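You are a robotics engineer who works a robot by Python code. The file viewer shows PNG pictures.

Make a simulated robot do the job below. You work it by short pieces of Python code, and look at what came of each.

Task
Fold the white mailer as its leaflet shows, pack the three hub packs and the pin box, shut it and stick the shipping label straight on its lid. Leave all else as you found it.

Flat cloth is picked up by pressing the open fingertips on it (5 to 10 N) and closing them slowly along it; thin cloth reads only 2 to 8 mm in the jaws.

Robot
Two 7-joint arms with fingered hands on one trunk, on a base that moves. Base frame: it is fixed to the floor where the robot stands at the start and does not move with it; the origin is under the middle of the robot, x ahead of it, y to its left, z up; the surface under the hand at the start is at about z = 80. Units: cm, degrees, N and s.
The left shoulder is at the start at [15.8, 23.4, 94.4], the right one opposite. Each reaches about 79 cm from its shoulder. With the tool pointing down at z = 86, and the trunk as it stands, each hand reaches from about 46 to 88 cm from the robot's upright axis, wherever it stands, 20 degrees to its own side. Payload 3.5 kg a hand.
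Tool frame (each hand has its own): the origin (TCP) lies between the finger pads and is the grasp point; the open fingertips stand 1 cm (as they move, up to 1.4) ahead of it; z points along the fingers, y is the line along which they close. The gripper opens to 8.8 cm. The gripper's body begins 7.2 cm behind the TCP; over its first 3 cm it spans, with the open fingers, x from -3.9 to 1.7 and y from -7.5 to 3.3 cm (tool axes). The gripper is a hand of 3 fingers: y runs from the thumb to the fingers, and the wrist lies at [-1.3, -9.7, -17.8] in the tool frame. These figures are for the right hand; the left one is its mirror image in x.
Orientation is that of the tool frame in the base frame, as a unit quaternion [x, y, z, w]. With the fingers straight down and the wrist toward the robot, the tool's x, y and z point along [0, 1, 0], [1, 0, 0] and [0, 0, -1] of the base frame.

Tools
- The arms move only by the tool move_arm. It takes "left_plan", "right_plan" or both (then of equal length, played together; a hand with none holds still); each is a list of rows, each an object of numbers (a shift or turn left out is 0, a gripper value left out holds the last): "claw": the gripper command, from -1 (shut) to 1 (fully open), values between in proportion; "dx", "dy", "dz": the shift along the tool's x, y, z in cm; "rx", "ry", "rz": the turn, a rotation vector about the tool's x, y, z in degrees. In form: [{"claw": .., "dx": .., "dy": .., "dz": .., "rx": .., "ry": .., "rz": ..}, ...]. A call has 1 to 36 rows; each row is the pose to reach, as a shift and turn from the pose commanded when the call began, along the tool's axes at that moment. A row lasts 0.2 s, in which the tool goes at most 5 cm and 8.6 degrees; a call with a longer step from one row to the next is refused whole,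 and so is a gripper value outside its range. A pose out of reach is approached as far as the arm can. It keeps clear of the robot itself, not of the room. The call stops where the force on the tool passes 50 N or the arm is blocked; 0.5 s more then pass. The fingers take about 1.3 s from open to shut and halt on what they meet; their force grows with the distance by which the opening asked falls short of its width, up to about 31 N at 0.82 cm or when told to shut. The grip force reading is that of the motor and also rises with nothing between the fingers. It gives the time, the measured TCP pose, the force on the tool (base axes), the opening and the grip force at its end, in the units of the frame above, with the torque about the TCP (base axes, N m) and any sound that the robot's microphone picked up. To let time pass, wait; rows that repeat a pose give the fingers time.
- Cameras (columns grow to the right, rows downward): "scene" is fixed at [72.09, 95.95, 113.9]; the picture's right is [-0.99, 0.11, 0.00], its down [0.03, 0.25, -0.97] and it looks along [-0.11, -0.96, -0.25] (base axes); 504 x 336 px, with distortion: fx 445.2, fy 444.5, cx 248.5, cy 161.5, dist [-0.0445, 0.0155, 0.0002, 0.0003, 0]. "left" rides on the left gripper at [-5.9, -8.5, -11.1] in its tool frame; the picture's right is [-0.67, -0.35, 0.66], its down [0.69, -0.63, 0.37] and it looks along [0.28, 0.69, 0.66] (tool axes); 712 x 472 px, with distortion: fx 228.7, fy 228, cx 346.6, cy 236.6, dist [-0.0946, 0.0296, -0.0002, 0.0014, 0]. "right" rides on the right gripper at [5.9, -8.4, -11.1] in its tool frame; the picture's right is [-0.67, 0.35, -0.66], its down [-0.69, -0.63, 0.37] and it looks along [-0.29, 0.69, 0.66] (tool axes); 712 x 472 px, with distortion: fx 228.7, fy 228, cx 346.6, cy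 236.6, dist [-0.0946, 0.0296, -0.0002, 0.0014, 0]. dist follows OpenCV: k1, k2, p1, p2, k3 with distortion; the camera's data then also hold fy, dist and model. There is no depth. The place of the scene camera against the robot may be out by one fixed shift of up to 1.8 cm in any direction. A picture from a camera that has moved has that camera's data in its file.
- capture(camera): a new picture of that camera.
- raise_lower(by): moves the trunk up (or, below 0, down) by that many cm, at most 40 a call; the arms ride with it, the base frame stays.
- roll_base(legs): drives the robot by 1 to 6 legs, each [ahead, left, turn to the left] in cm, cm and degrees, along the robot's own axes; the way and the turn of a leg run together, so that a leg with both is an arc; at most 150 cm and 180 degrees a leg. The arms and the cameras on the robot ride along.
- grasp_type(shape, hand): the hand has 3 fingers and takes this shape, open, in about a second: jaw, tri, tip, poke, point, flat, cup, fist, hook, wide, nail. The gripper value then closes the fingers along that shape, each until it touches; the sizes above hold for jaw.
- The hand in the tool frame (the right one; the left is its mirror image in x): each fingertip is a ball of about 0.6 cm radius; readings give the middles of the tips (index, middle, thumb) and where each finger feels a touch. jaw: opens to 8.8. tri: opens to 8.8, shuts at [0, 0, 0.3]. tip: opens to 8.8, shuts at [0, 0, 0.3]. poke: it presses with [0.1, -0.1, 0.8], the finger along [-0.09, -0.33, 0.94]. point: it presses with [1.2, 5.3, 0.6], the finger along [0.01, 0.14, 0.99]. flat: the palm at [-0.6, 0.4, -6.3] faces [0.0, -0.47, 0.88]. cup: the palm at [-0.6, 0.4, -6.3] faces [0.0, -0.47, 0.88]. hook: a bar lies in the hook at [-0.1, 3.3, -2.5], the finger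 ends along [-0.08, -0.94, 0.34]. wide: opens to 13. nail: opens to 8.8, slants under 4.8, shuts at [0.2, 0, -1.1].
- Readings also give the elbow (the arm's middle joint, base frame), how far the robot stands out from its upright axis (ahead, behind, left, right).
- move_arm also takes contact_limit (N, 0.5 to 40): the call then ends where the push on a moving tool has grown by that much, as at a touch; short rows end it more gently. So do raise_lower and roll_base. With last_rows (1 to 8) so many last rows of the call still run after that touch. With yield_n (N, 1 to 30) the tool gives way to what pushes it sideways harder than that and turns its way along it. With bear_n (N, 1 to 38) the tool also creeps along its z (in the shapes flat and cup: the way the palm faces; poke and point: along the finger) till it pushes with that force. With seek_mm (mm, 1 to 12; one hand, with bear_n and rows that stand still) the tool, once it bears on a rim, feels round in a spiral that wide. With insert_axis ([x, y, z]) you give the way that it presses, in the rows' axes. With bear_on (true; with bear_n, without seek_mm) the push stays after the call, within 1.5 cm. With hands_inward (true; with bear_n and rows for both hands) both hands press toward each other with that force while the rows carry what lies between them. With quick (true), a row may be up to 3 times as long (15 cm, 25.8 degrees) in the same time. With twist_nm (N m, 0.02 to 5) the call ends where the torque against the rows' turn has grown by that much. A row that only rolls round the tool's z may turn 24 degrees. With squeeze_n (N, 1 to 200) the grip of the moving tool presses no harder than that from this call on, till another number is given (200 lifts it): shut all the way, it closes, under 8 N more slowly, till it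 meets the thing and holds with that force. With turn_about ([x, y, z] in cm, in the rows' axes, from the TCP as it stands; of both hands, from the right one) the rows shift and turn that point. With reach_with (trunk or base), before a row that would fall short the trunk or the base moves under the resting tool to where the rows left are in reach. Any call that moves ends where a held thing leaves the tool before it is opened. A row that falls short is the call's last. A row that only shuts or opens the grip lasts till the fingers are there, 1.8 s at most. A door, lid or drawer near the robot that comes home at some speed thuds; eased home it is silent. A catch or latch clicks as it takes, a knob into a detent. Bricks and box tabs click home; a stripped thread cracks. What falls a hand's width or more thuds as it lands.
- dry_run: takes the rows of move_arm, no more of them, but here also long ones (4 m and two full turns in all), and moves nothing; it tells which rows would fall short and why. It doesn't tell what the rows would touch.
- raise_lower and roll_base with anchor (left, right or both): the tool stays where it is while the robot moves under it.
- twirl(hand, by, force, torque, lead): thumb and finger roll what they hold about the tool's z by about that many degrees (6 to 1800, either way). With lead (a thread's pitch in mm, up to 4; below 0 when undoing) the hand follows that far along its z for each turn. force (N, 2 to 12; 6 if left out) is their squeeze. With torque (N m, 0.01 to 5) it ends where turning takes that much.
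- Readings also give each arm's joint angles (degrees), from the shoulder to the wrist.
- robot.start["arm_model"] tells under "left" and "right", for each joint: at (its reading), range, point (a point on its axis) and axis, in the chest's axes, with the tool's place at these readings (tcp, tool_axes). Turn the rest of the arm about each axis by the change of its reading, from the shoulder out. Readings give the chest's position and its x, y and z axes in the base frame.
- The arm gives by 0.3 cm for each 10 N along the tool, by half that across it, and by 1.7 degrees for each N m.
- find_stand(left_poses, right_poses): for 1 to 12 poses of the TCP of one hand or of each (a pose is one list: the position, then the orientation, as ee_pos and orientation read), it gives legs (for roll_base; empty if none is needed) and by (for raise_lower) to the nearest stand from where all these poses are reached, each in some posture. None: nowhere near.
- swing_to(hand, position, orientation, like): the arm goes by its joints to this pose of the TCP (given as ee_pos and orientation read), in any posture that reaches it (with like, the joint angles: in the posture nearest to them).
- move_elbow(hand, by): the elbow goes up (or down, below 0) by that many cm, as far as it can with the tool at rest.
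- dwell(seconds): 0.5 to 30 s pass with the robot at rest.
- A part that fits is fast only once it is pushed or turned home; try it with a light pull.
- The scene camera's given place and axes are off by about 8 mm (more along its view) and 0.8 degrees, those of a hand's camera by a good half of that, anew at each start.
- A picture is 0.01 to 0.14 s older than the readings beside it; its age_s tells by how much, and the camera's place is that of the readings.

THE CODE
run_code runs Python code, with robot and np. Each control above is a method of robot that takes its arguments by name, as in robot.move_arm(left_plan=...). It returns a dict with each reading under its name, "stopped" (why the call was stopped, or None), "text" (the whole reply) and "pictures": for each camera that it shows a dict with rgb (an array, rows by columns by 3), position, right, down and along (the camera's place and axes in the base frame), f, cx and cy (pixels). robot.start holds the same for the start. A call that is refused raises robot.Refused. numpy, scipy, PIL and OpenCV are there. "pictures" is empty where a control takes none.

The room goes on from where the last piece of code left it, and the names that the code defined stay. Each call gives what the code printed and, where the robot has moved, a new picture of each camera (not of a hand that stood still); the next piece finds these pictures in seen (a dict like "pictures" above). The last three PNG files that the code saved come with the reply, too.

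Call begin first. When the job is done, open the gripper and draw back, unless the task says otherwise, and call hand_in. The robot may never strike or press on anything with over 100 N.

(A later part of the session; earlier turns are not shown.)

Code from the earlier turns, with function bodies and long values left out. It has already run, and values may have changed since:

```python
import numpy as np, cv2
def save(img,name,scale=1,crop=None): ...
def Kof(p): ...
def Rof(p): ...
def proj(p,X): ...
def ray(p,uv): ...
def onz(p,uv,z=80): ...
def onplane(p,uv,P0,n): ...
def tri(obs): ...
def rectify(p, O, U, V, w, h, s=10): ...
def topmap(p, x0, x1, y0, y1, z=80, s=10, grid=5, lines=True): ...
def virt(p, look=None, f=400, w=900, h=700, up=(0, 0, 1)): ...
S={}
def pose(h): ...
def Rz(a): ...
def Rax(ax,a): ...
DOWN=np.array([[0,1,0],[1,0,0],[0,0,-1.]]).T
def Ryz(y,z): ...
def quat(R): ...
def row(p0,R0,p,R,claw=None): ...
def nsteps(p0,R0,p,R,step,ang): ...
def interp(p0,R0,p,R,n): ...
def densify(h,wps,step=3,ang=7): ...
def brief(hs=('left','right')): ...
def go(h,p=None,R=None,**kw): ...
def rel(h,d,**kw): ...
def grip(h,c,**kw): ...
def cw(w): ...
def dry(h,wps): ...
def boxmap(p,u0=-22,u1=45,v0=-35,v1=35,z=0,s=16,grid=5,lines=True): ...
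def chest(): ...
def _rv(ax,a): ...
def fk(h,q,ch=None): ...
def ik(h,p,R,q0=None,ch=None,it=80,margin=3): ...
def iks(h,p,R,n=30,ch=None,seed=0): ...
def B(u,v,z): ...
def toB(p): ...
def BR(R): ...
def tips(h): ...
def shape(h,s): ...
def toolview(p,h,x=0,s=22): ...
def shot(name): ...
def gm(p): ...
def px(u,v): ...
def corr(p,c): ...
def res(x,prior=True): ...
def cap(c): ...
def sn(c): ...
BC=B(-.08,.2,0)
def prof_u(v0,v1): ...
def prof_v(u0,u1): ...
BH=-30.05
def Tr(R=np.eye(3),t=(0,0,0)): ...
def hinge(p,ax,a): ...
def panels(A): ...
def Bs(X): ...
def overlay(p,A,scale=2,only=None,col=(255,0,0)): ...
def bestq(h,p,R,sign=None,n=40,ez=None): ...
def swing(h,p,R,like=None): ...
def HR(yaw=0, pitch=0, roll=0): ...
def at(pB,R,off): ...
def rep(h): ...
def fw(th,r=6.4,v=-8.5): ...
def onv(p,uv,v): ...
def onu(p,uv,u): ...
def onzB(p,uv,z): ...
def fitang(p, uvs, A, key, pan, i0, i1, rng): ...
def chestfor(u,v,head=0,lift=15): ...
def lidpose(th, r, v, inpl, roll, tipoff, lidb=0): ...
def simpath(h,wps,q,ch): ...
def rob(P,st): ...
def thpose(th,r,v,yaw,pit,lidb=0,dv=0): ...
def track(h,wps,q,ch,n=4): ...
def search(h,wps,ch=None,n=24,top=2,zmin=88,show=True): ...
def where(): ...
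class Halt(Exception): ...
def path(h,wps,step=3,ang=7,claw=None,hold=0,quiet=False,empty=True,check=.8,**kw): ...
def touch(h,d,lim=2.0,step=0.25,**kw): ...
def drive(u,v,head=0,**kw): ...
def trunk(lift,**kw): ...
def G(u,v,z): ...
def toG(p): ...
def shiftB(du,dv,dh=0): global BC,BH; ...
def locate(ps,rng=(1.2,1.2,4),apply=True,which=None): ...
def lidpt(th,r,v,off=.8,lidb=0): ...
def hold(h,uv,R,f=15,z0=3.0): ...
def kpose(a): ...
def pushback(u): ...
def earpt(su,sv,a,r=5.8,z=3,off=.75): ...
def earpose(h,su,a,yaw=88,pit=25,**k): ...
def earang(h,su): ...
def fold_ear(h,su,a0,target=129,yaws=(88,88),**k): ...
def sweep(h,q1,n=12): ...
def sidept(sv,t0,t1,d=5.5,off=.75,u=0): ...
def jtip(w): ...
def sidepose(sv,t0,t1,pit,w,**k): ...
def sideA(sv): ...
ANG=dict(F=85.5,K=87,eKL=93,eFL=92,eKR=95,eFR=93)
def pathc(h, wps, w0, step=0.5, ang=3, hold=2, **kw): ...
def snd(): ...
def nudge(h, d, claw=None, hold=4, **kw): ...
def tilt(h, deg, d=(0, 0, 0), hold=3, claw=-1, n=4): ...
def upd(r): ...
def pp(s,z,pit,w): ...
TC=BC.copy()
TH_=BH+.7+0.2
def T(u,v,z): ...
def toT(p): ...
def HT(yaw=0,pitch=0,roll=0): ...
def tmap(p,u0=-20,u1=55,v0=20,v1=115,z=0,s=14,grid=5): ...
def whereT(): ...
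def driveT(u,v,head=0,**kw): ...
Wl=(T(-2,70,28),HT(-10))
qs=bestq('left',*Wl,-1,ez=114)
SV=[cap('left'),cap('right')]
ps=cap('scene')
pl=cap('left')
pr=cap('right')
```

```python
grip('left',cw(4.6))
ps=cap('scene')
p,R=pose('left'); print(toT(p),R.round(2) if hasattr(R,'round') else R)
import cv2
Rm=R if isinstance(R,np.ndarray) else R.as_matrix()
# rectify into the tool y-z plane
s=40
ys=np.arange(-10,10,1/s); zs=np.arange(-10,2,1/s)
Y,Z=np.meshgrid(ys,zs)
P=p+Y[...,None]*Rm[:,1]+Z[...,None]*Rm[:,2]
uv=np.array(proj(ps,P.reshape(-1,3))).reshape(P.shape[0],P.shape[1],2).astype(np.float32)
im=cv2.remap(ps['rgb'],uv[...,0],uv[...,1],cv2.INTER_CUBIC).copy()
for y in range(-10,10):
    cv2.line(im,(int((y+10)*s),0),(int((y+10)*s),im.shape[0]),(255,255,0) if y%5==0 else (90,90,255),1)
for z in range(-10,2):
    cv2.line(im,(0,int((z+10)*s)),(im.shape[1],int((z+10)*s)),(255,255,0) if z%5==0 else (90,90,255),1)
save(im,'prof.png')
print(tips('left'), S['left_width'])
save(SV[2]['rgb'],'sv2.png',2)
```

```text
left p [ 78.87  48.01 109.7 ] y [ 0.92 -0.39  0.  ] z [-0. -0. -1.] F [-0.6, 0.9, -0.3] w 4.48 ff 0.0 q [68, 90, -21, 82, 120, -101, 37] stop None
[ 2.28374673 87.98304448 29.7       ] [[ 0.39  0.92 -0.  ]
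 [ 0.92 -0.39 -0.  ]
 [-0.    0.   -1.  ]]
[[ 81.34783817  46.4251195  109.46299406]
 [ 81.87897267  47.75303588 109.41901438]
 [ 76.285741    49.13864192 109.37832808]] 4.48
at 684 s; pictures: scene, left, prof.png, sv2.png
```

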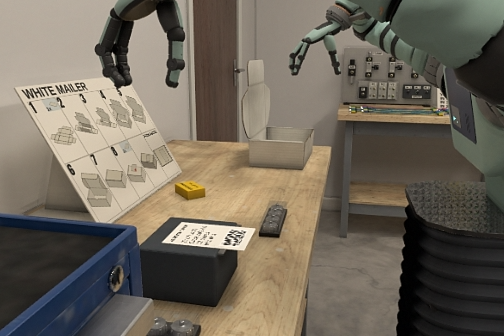

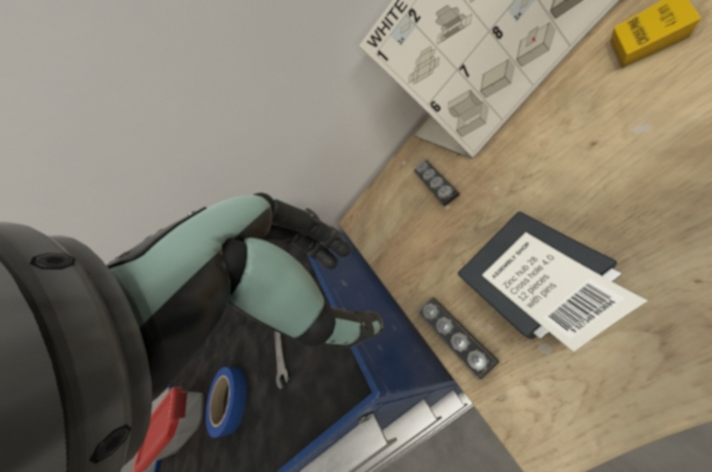

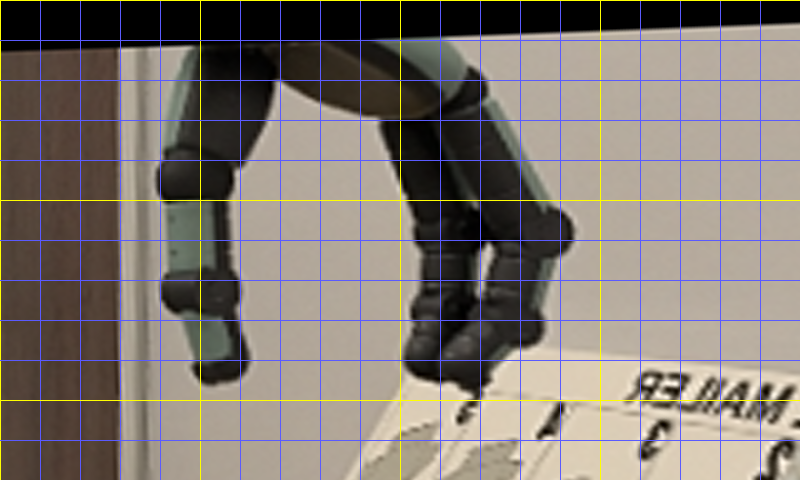

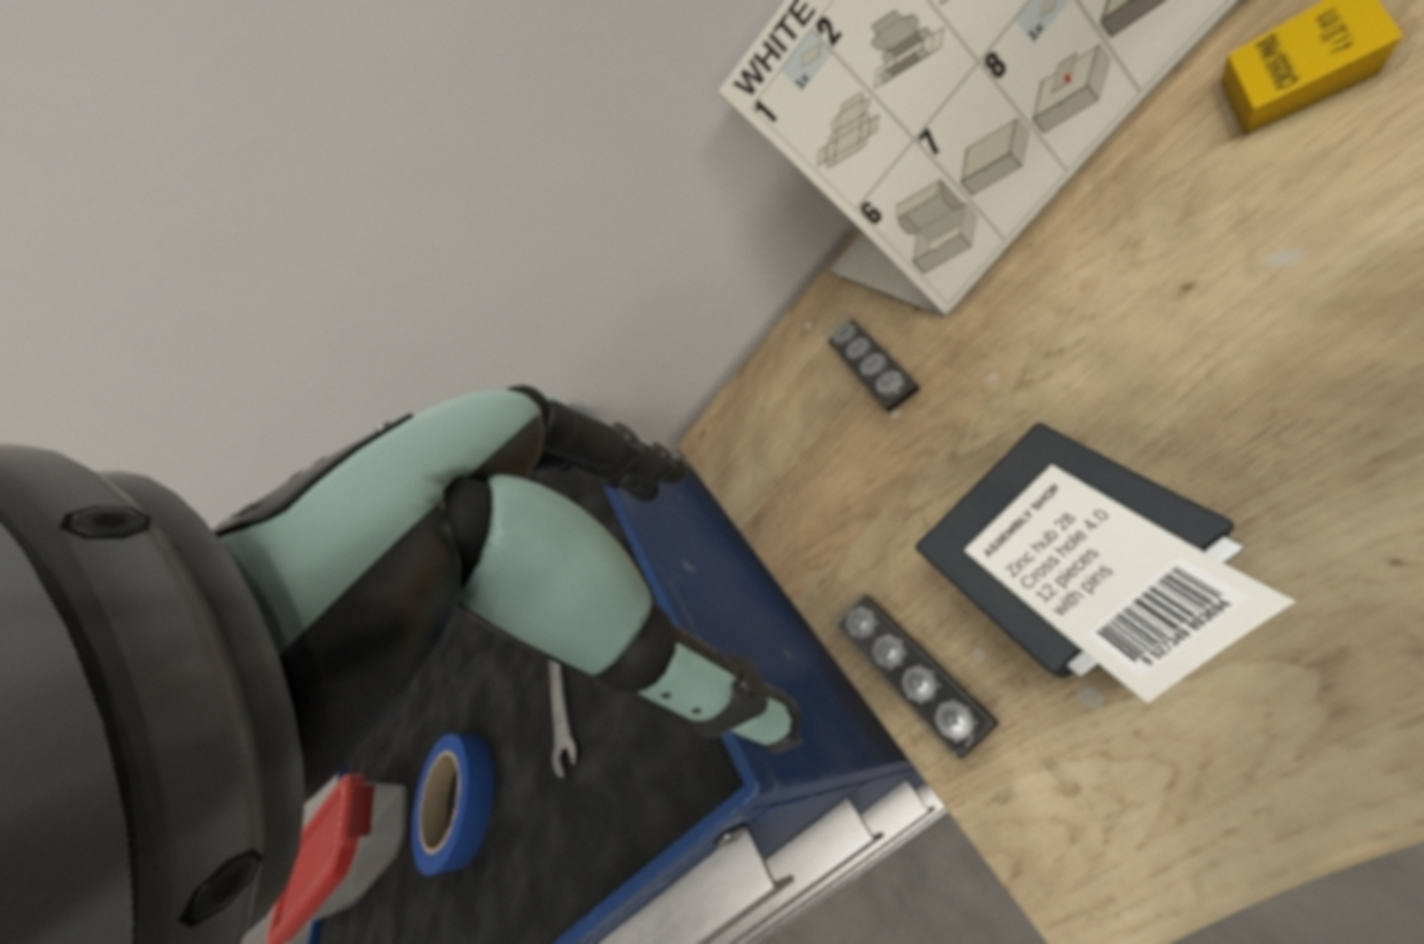

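```python
grip('left',1)
print(dry('right',[(T(-6,53.3,12),HT(1.5)),(T(-6,53.3,1),HT(1.5))]))
print(dry('right',[(B(0,-5.5,14),HR(90)),(B(0,-5.5,1.3),HR(90))]))
for st in [(-50,40.9),(-50,30),(-50,22)]:
    print(st)
    ch=chestfor(st[0],st[1],0,8)
    search('right',[(T(-6,53.3,12),HT(1.5)),(T(-6,53.3,1),HT(1.5)),(T(-6,53.3,14),HT(1.5)),(T(-4,25,16),HT(45)),(B(0,-5.5,14),HR(90)),(B(0,-5.5,1.3),HR(90))],ch=ch,n=10)
```

```text
left p [ 78.87  48.01 109.7 ] y [ 0.92 -0.39  0.  ] z [-0. -0. -1.] F [0.8, -0.6, 0.6] w 8.24 ff 0.1 q [68, 90, -21, 82, 120, -101, 37] stop None
every row is in reach
right fingertips at the last pose, as now bent (base frame): [[65.2, 16.6, 80.7], [64.9, 15.2, 80.6], [55.5, 18.9, 80.8]]
every row is in reach
right fingertips at the last pose, as now bent (base frame): [[49.2, -35.5, 81.0], [50.6, -35.9, 80.9], [46.6, -45.1, 81.1]]
(-50, 40.9)
(-50, 30)
  cost 2.20 [94, -20, -40, 75, 80, -159, 140] [72, 26, -16, 126, 125, -158, 96] [40, 63, -3, 89, 141, -120, -28] elbow [-17.  26.  16.] [-26. -19.  11.]
(-50, 22)
at 692 s; pictures: scene, left
```

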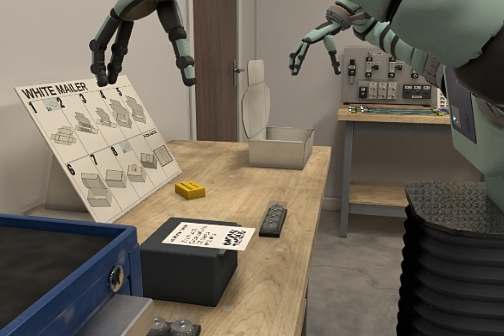

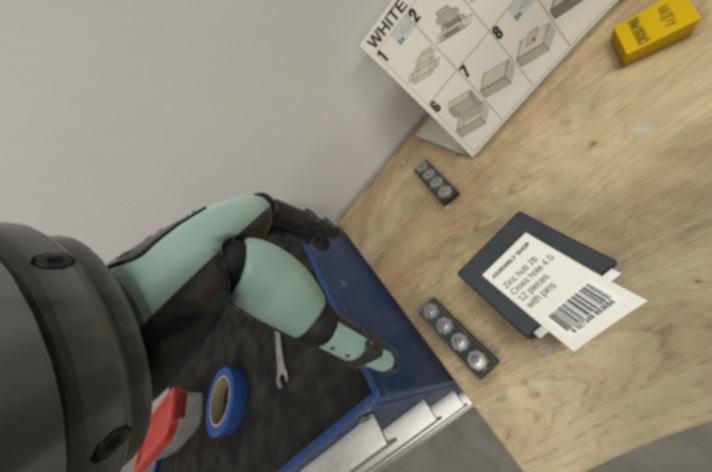

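```python
from scipy.spatial.transform import Rotation as Rot
print(S['trunk travel left (down, up)'], S['stands out'])
print(type(HT(0)), HT(0,20,0).round(2), HT(0,0,20).round(2))
for i in range(3): save(SV[i]['rgb'],f'sv{i}.png',2)
for lift in (3,0,-3):
    try:
        ch=chestfor(-45,58,0,lift); print(lift, ch)
    except Exception as e: print(e)
```

```text
[-16.9, 28.6] [62.1, 25.8, 57.9, 51.2]
<class 'numpy.ndarray'> [[ 0.3   0.9   0.33]
 [ 0.95 -0.29 -0.1 ]
 [ 0.    0.34 -0.94]] [[ 0.29  0.95  0.1 ]
 [ 0.9  -0.3   0.33]
 [ 0.34  0.   -0.94]]
3 (array([34.05619446, 31.42786875, 98.21      ]), array([[ 0.87975744,  0.31891499,  0.35259051],
       [-0.29602529,  0.94778332, -0.11864146],
       [-0.37201595,  0.        ,  0.92822634]]))
0 (array([35.49113841, 30.94503146, 94.73      ]), array([[ 0.86037636,  0.31891499,  0.39754969],
       [-0.28950384,  0.94778332, -0.13376956],
       [-0.41945208,  0.        ,  0.90777748]]))
-3 (array([36.92608237, 30.46219417, 91.25      ]), array([[ 0.83869949,  0.31891499,  0.44144807],
       [-0.2822099 ,  0.94778332, -0.14854071],
       [-0.46576897,  0.        ,  0.88490636]]))
at 692 s; pictures: sv0.png, sv1.png, sv2.png
```

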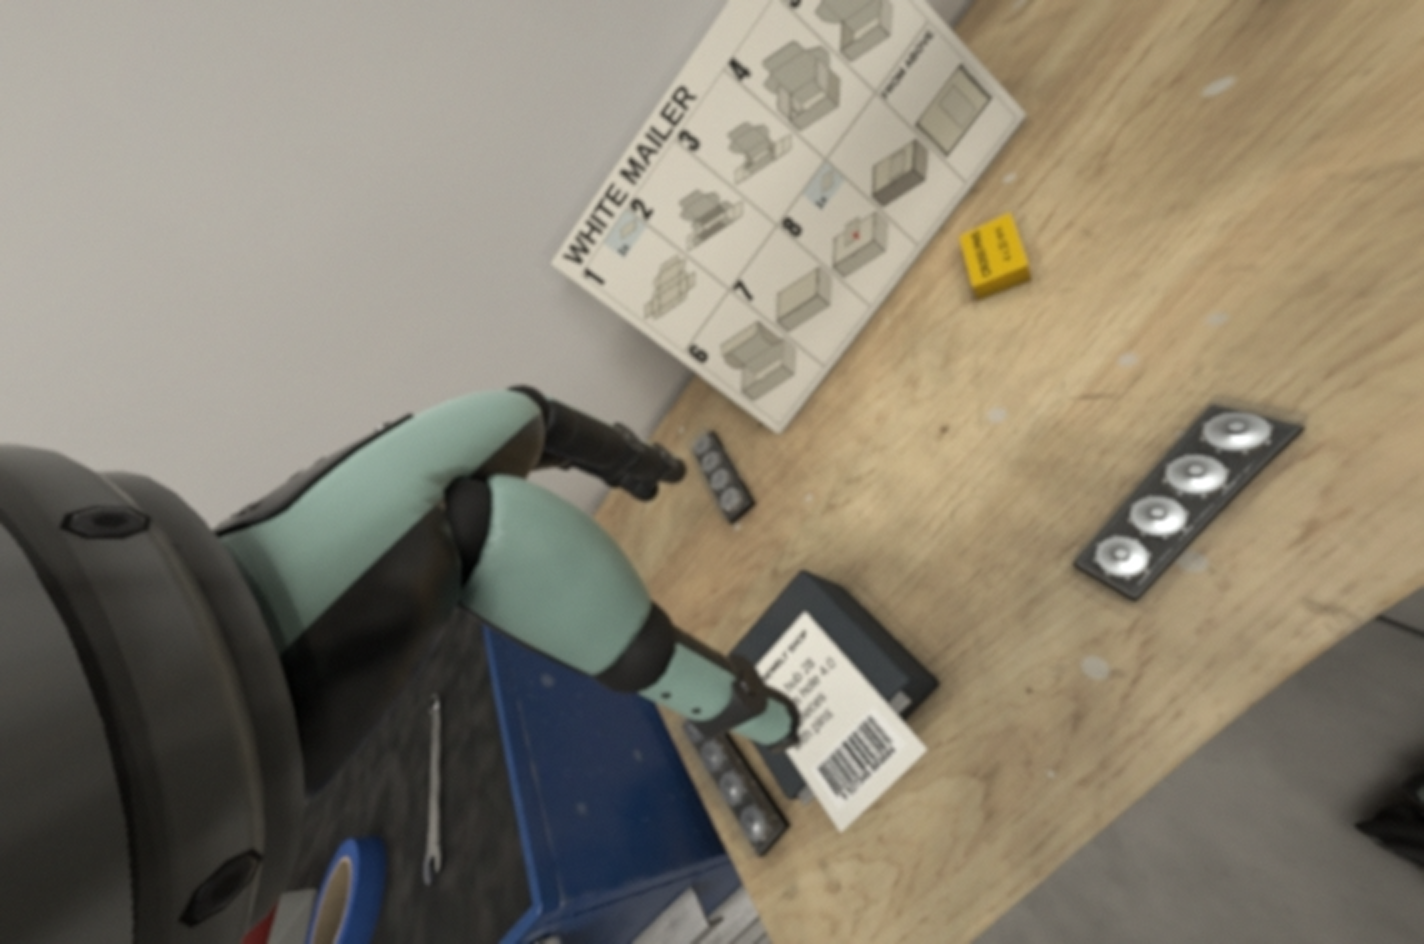

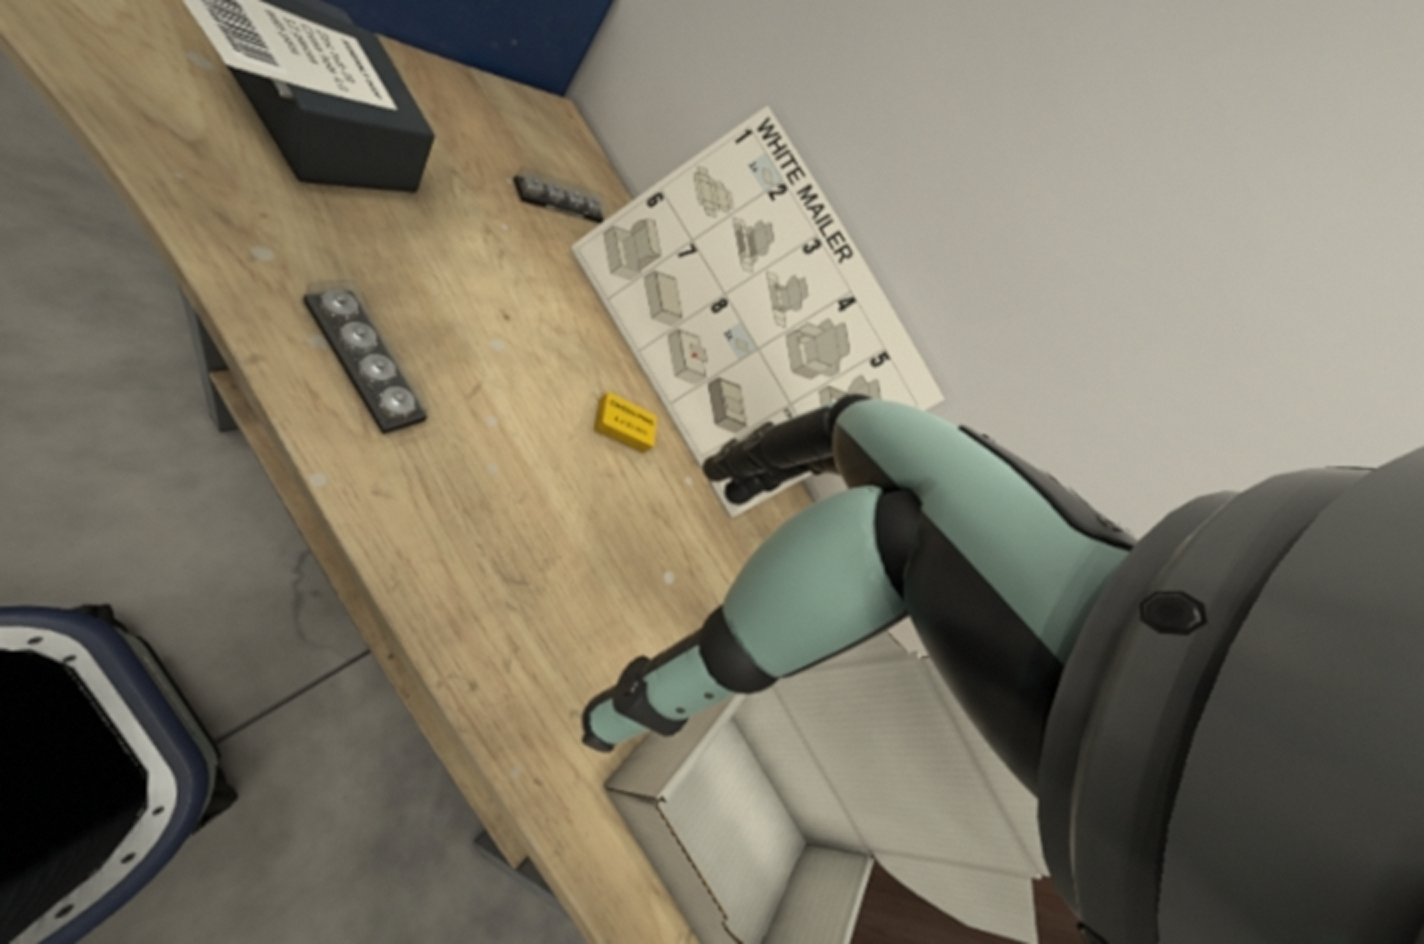

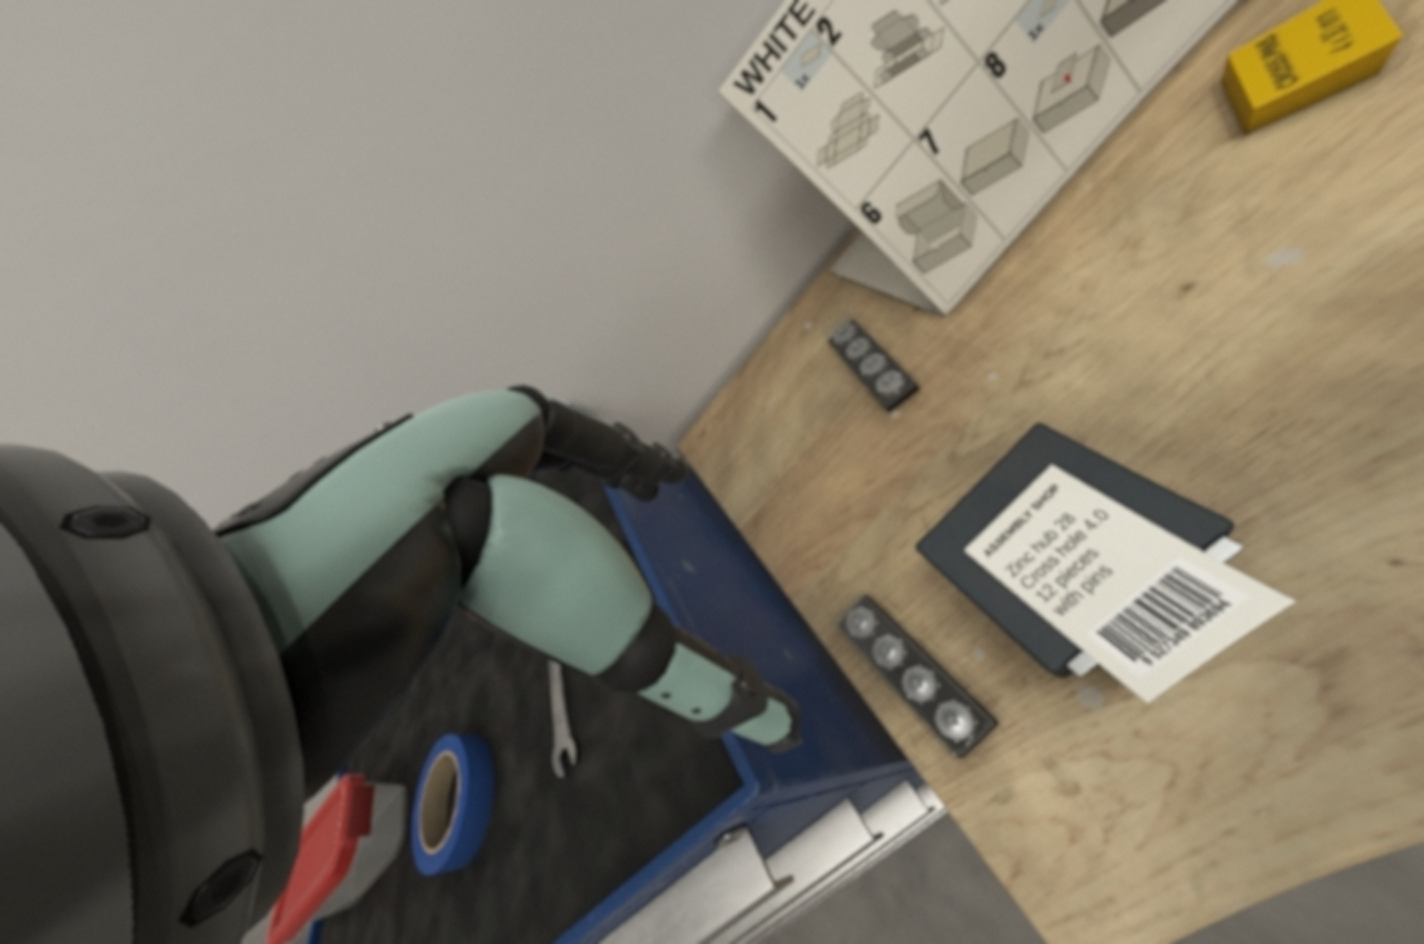

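```python
def tt(*obs):
    r=tri([(SV[i],np.array(uv)/2-0.25) for i,uv in obs])
    return r
for n,o in [('lab FR',[(0,(806,611)),(2,(1052,464)),(1,(397,110))]),('lab NR',[(0,(927,748)),(2,(1294,601))]),('lab NL',[(0,(841,830)),(2,(1148,701))]),('lab FL',[(1,(357,38)),(2,(964,549))]),
            ('pr FR',[(0,(804,571)),(2,(1040,424)),(1,(433,136))]),('cab',[(0,(538,907)),(2,(755,790))]),
            ('p1 a',[(0,(1076,565)),(1,(305,297))]),('p1 b',[(0,(1304,426)),(1,(383,431))]),('p1 hub',[(0,(1120,553)),(1,(343,299))]),('p1 hub4',[(0,(1238,426)),(1,(400,398))]),
            ('p3 hub',[(0,(757,822)),(2,(957,719))])]:
    r=tt(*o)
    p=r[0] if isinstance(r,tuple) else r
    print(n,toT(p).round(2), r[1:] if isinstance(r,tuple) else '')
for uv in [(917,547),(1061,676),(1233,527),(1040,424)]:
    print(toT(onz(SV[2],np.array(uv)/2-0.25,80+7)).round(1))
```

```text
lab FR [ 4.54 73.92  7.48] ([0.08, 0.02, 0.09],)
lab NR [-6.82 74.01  7.49] ([0.03, 0.03],)
lab NL [-6.81 81.48  7.54] ([0.02, 0.02],)
lab FL [ 4.64 81.49  7.65] ([0.12, 0.12],)
pr FR [ 7.04 71.97  7.12] ([0.12, 0.04, 0.13],)
cab [-0.42 98.21 16.83] ([0.08, 0.08],)
p1 a [-6.1  60.05 -0.17] ([1.58, 1.58],)
p1 b [-7.77 46.65  0.61] ([0.04, 0.04],)
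p1 hub [-6.1  58.    2.19] ([0.08, 0.08],)
p1 hub4 [-5.96 48.36  2.2 ] ([0.04, 0.04],)
p3 hub [-1.65 90.62  1.42] ([0.02, 0.02],)
[ 7.1 83.5  7. ]
[-3.9 83.4  7. ]
[-3.6 72.1  7. ]
[ 7.1 71.9  7. ]
at 692 s; pictures: none, as the robot has not moved
```

```python
go('left',T(-5,86,32),HT(-20))
driveT(-55,62,0)
print(whereT(), toT(pose('left')[0]), toT(pose('right')[0]))
print(dry('right',[(T(-6.03,53.18,8),HT(0.8)),(T(-6.03,53.18,1),HT(0.8))]))
```

```text
left p [ 71.35  48.24 112.26] y [ 0.79 -0.61 -0.  ] z [-0. -0. -1.] F [0.1, 0.6, 0.0] w 8.26 ff 0.1 q [48, 107, -10, 91, 141, -92, 20] stop None
baseT [-54.9   61.43   0.5 ] None
[-54.9   61.43   0.5 ] [ -6.94750796 106.91268094  32.18      ] [-13.51381597  49.85645254  28.15      ]
every row is in reach
right fingertips at the last pose, as now bent (base frame): [[65.2, 16.4, 80.7], [64.8, 15.0, 80.6], [55.5, 18.7, 80.8]]
at 699 s; pictures: scene, right, left
```

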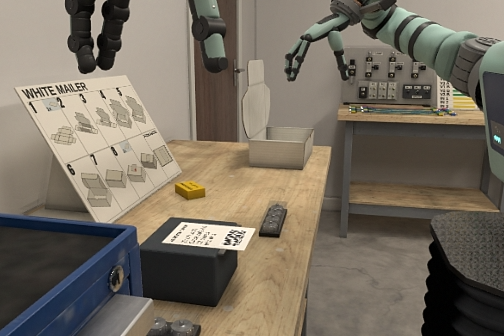

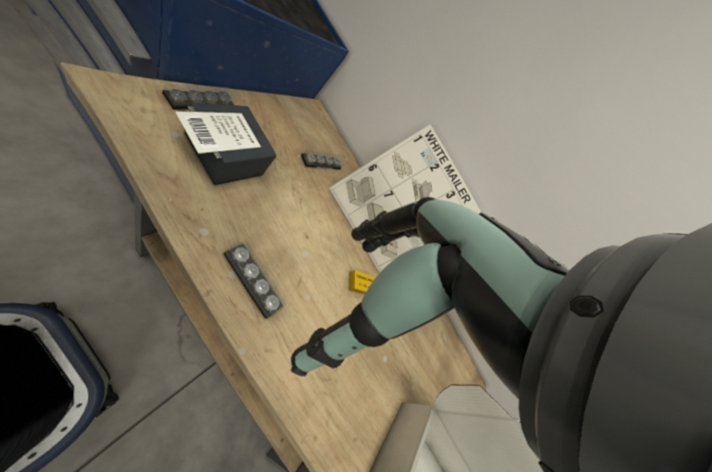

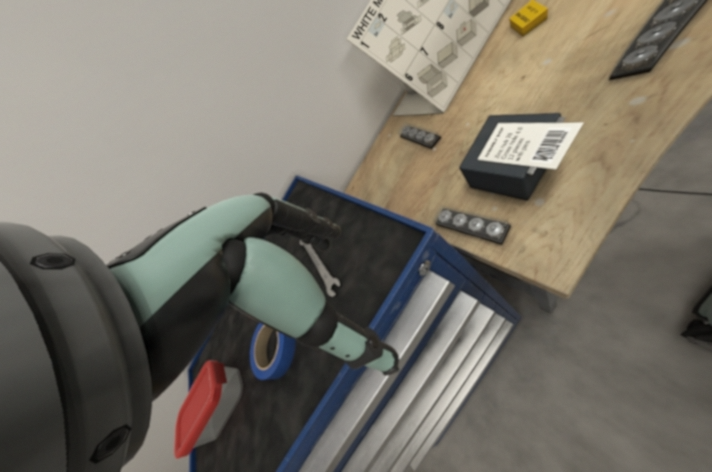

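```python
print(toT(np.array([72.09,95.95,113.9])))
go('left',T(-7,88,30),HT(-50))
go('right',T(-6.03,53.18,7),HT(0.8),claw=cw(6.2))
pr=cap('right')
save(pr['rgb'],'r.png',2)
save(tmap(pr,-14,2,43,63,z=0.7,s=40,grid=1),'m.png')
```

```text
[-18.74860373 131.59327532  33.9       ]
left p [ 69.96  50.56 109.87] y [ 0.38 -0.92  0.  ] z [ 0. -0. -1.] F [-0.2, -0.3, -0.1] w 8.26 ff 0.1 q [73, 83, -21, 107, 139, -102, 29] stop None
right p [60.29 17.42 87.02] y [ 0.96 -0.29  0.  ] z [ 0.  0. -1.] F [0.2, 0.5, -1.1] w 6.04 ff 0.1 q [90, 54, -77, 126, 80, -102, 127] stop None
at 706 s; pictures: scene, right, left, r.png, m.png
```

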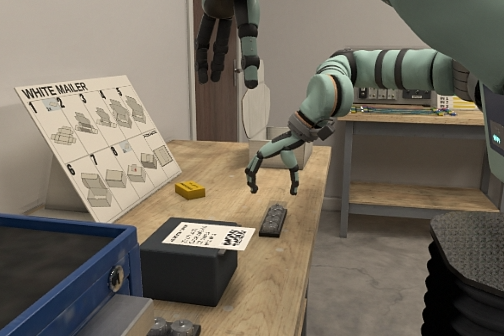

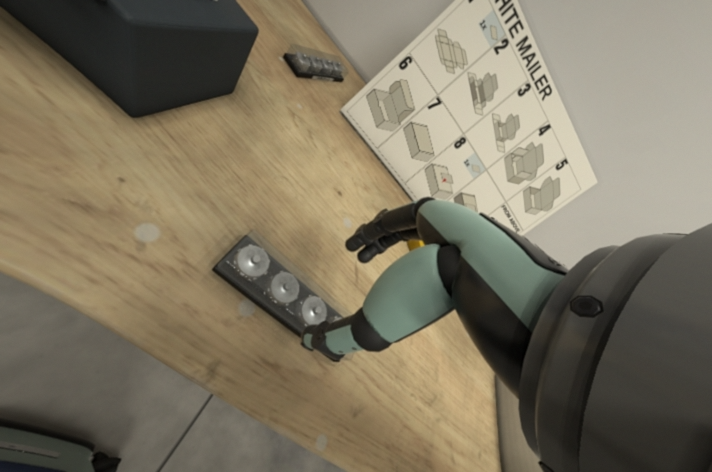

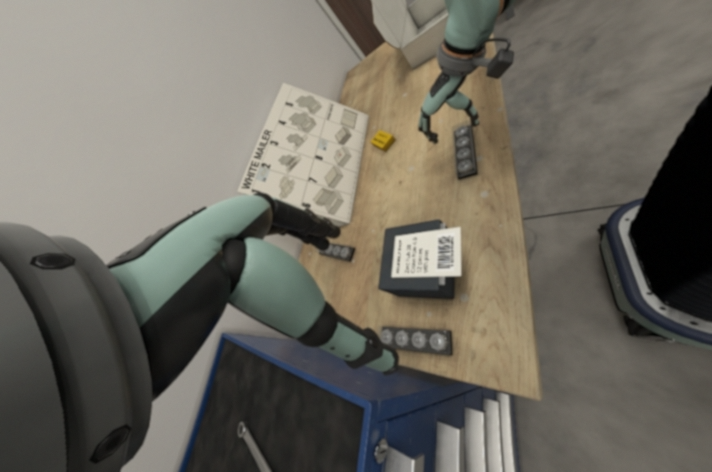

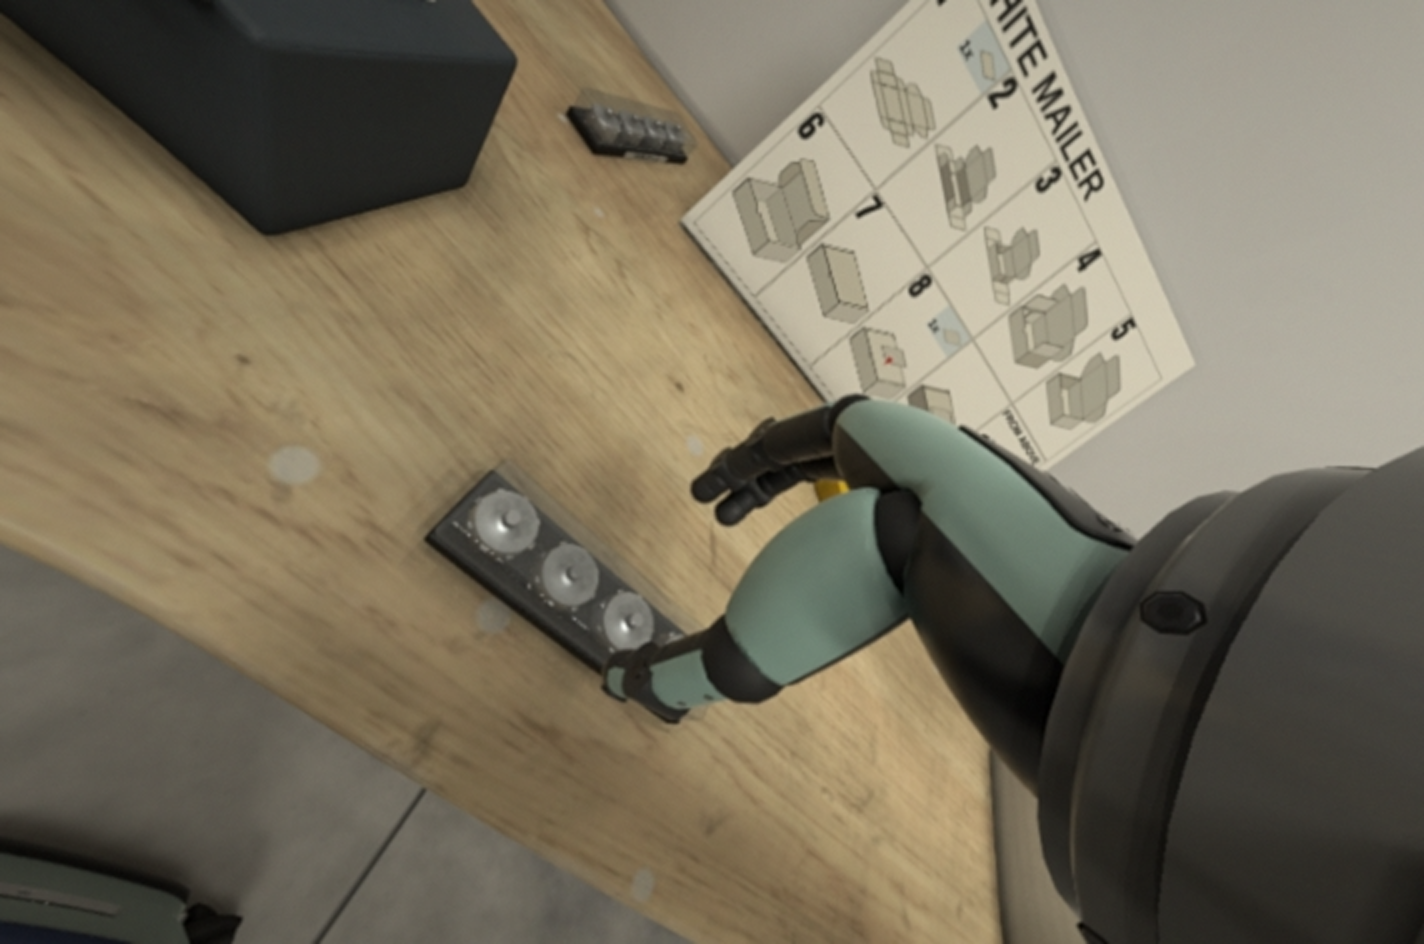

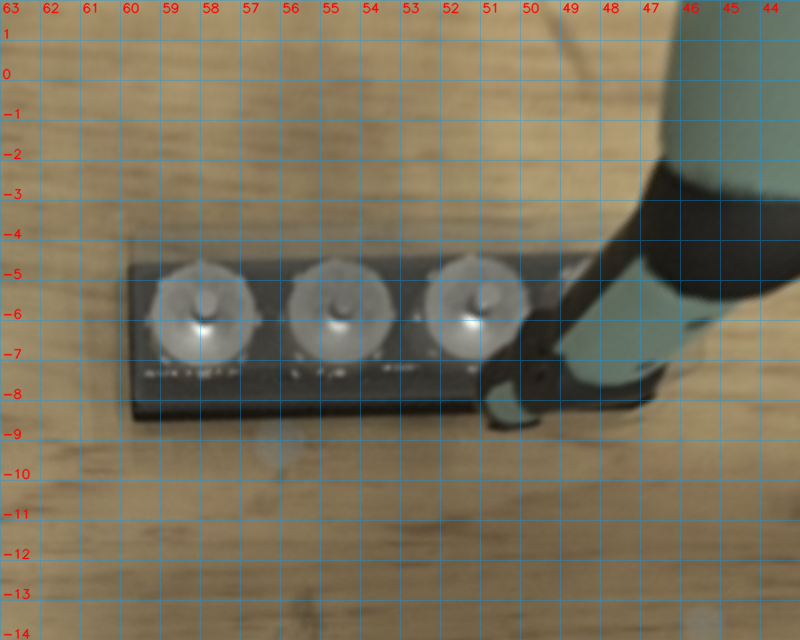

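```python
go('right',T(-6.22,53.2,4),HT(1.4))
go('right',T(-6.22,53.2,1.45),HT(1.4),step=0.6,contact_limit=5)
grip('right',-1,squeeze_n=14)
print(S.get('right_touch'))
go('right',T(-6.22,53.2,3),HT(1.4),step=0.5,empty=False)
go('right',T(-6.22,53.2,14),HT(1.4),step=2,empty=False)
r=robot.dwell(seconds=0.6); upd(r); print(S['right_mean force'], S['right_width'])
save(cap('right')['rgb'],'r.png',1.5)
```

```text
right p [60.12 17.49 84.11] y [ 0.96 -0.28 -0.  ] z [-0.  0. -1.] F [-0.7, -0.4, 0.2] w 6.04 ff 0.1 q [86, 53, -79, 125, 74, -101, 126] stop None
right p [60.3  17.48 81.3 ] y [ 0.96 -0.28 -0.  ] z [-0.  0. -1.] F [-0.1, 0.5, -0.6] w 6.04 ff 0.0 q [83, 52, -80, 123, 69, -99, 126] stop None
right p [60.29 17.44 81.28] y [ 0.96 -0.28 -0.  ] z [-0.  0. -1.] F [-1.5, 0.2, 0.2] w 3.32 ff 13.9 q [83, 52, -80, 123, 69, -99, 126] stop None
[[0.44, 1.77, 0.4], [-0.89, 1.85, 0.36], [-0.04, -2.0, 0.32]]
right p [60.2  17.42 82.98] y [ 0.96 -0.27  0.  ] z [ 0. -0. -1.] F [-0.4, -0.3, -1.7] w 3.13 ff 14.4 q [84, 53, -79, 124, 71, -100, 125] stop None
right p [60.27 17.39 94.06] y [ 0.96 -0.28  0.  ] z [ 0.  0. -1.] F [0.0, -0.3, -1.7] w 3.06 ff 13.9 q [98, 58, -73, 127, 93, -105, 125] stop None
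[-0.1, 0.02, -1.01] 3.06
at 713 s; pictures: scene, right, r.png
```

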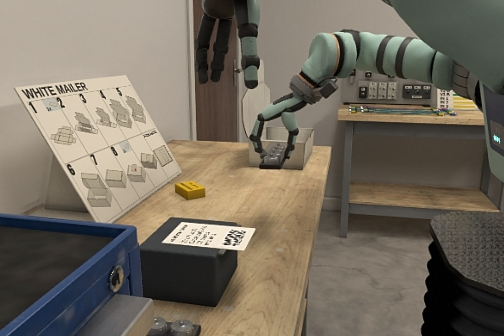

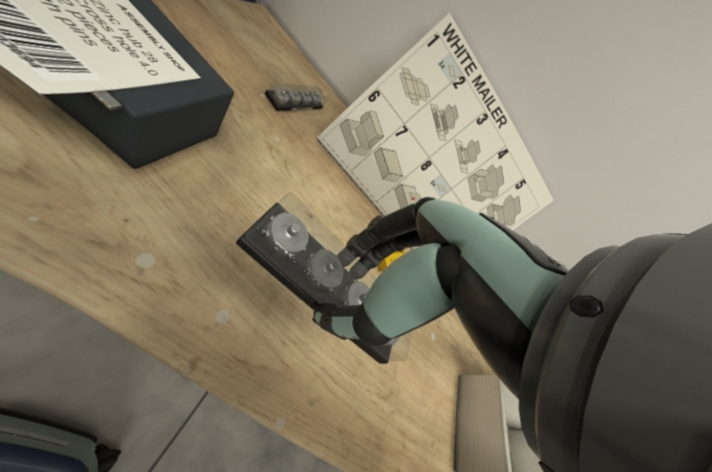

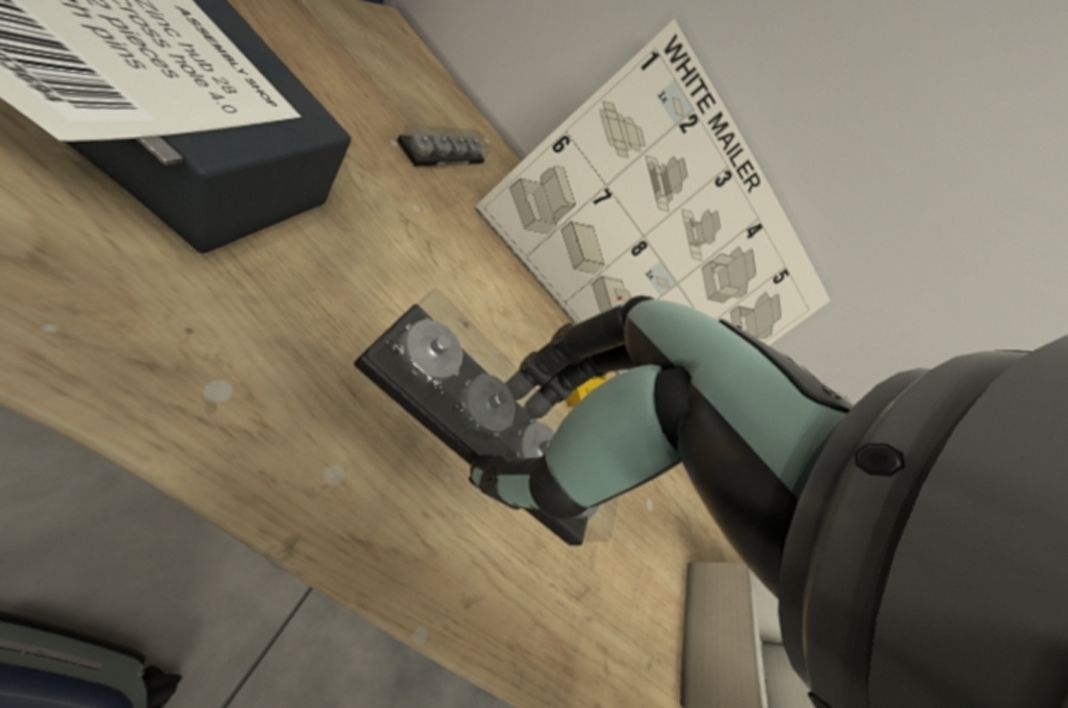

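```python
go('right',T(-5,43,17),HT(90),empty=False)
driveT(-53,12,0)
print(toB(pose('right')[0]),toB(pose('left')[0]), S['right_width'])
go('right',B(-0.5,-5.0,14),HR(90),empty=False)
go('left',B(-8,26,24),HR(-40))
ANG.update(lid=2,tuck=0,dL=0,dR=0)
pr=cap('right'); pl=cap('left')
save(overlay(pr,ANG,2),'r.png'); save(overlay(pl,ANG,2),'l.png')
```

```text
right p [58.15  7.34 96.99] y [0.3  0.95 0.  ] z [ 0.  0. -1.] F [0.6, 0.1, -1.4] w 3.05 ff 14.3 q [76, 73, -46, 102, 144, -89, -18] stop None
baseT [-52.46  12.14   0.2 ] None
[-3.16879274 -6.69509563 16.98      ] [-5.43044248 38.15558375 29.84      ] 3.06
right p [ 47.8  -39.76  94.1 ] y [ 0.32  0.95 -0.  ] z [-0. -0. -1.] F [-0.5, -0.2, -1.4] w 3.06 ff 14.1 q [76, 67, -48, 97, 138, -88, -19] stop None
left p [ 50.63  -8.05 103.84] y [ 0.52 -0.85  0.  ] z [ 0. -0. -1.] F [0.2, 0.5, -1.0] w 8.26 ff 0.0 q [82, 72, -36, 126, 116, -95, 62] stop None
at 722 s; pictures: scene, right, left, r.png, l.png
```

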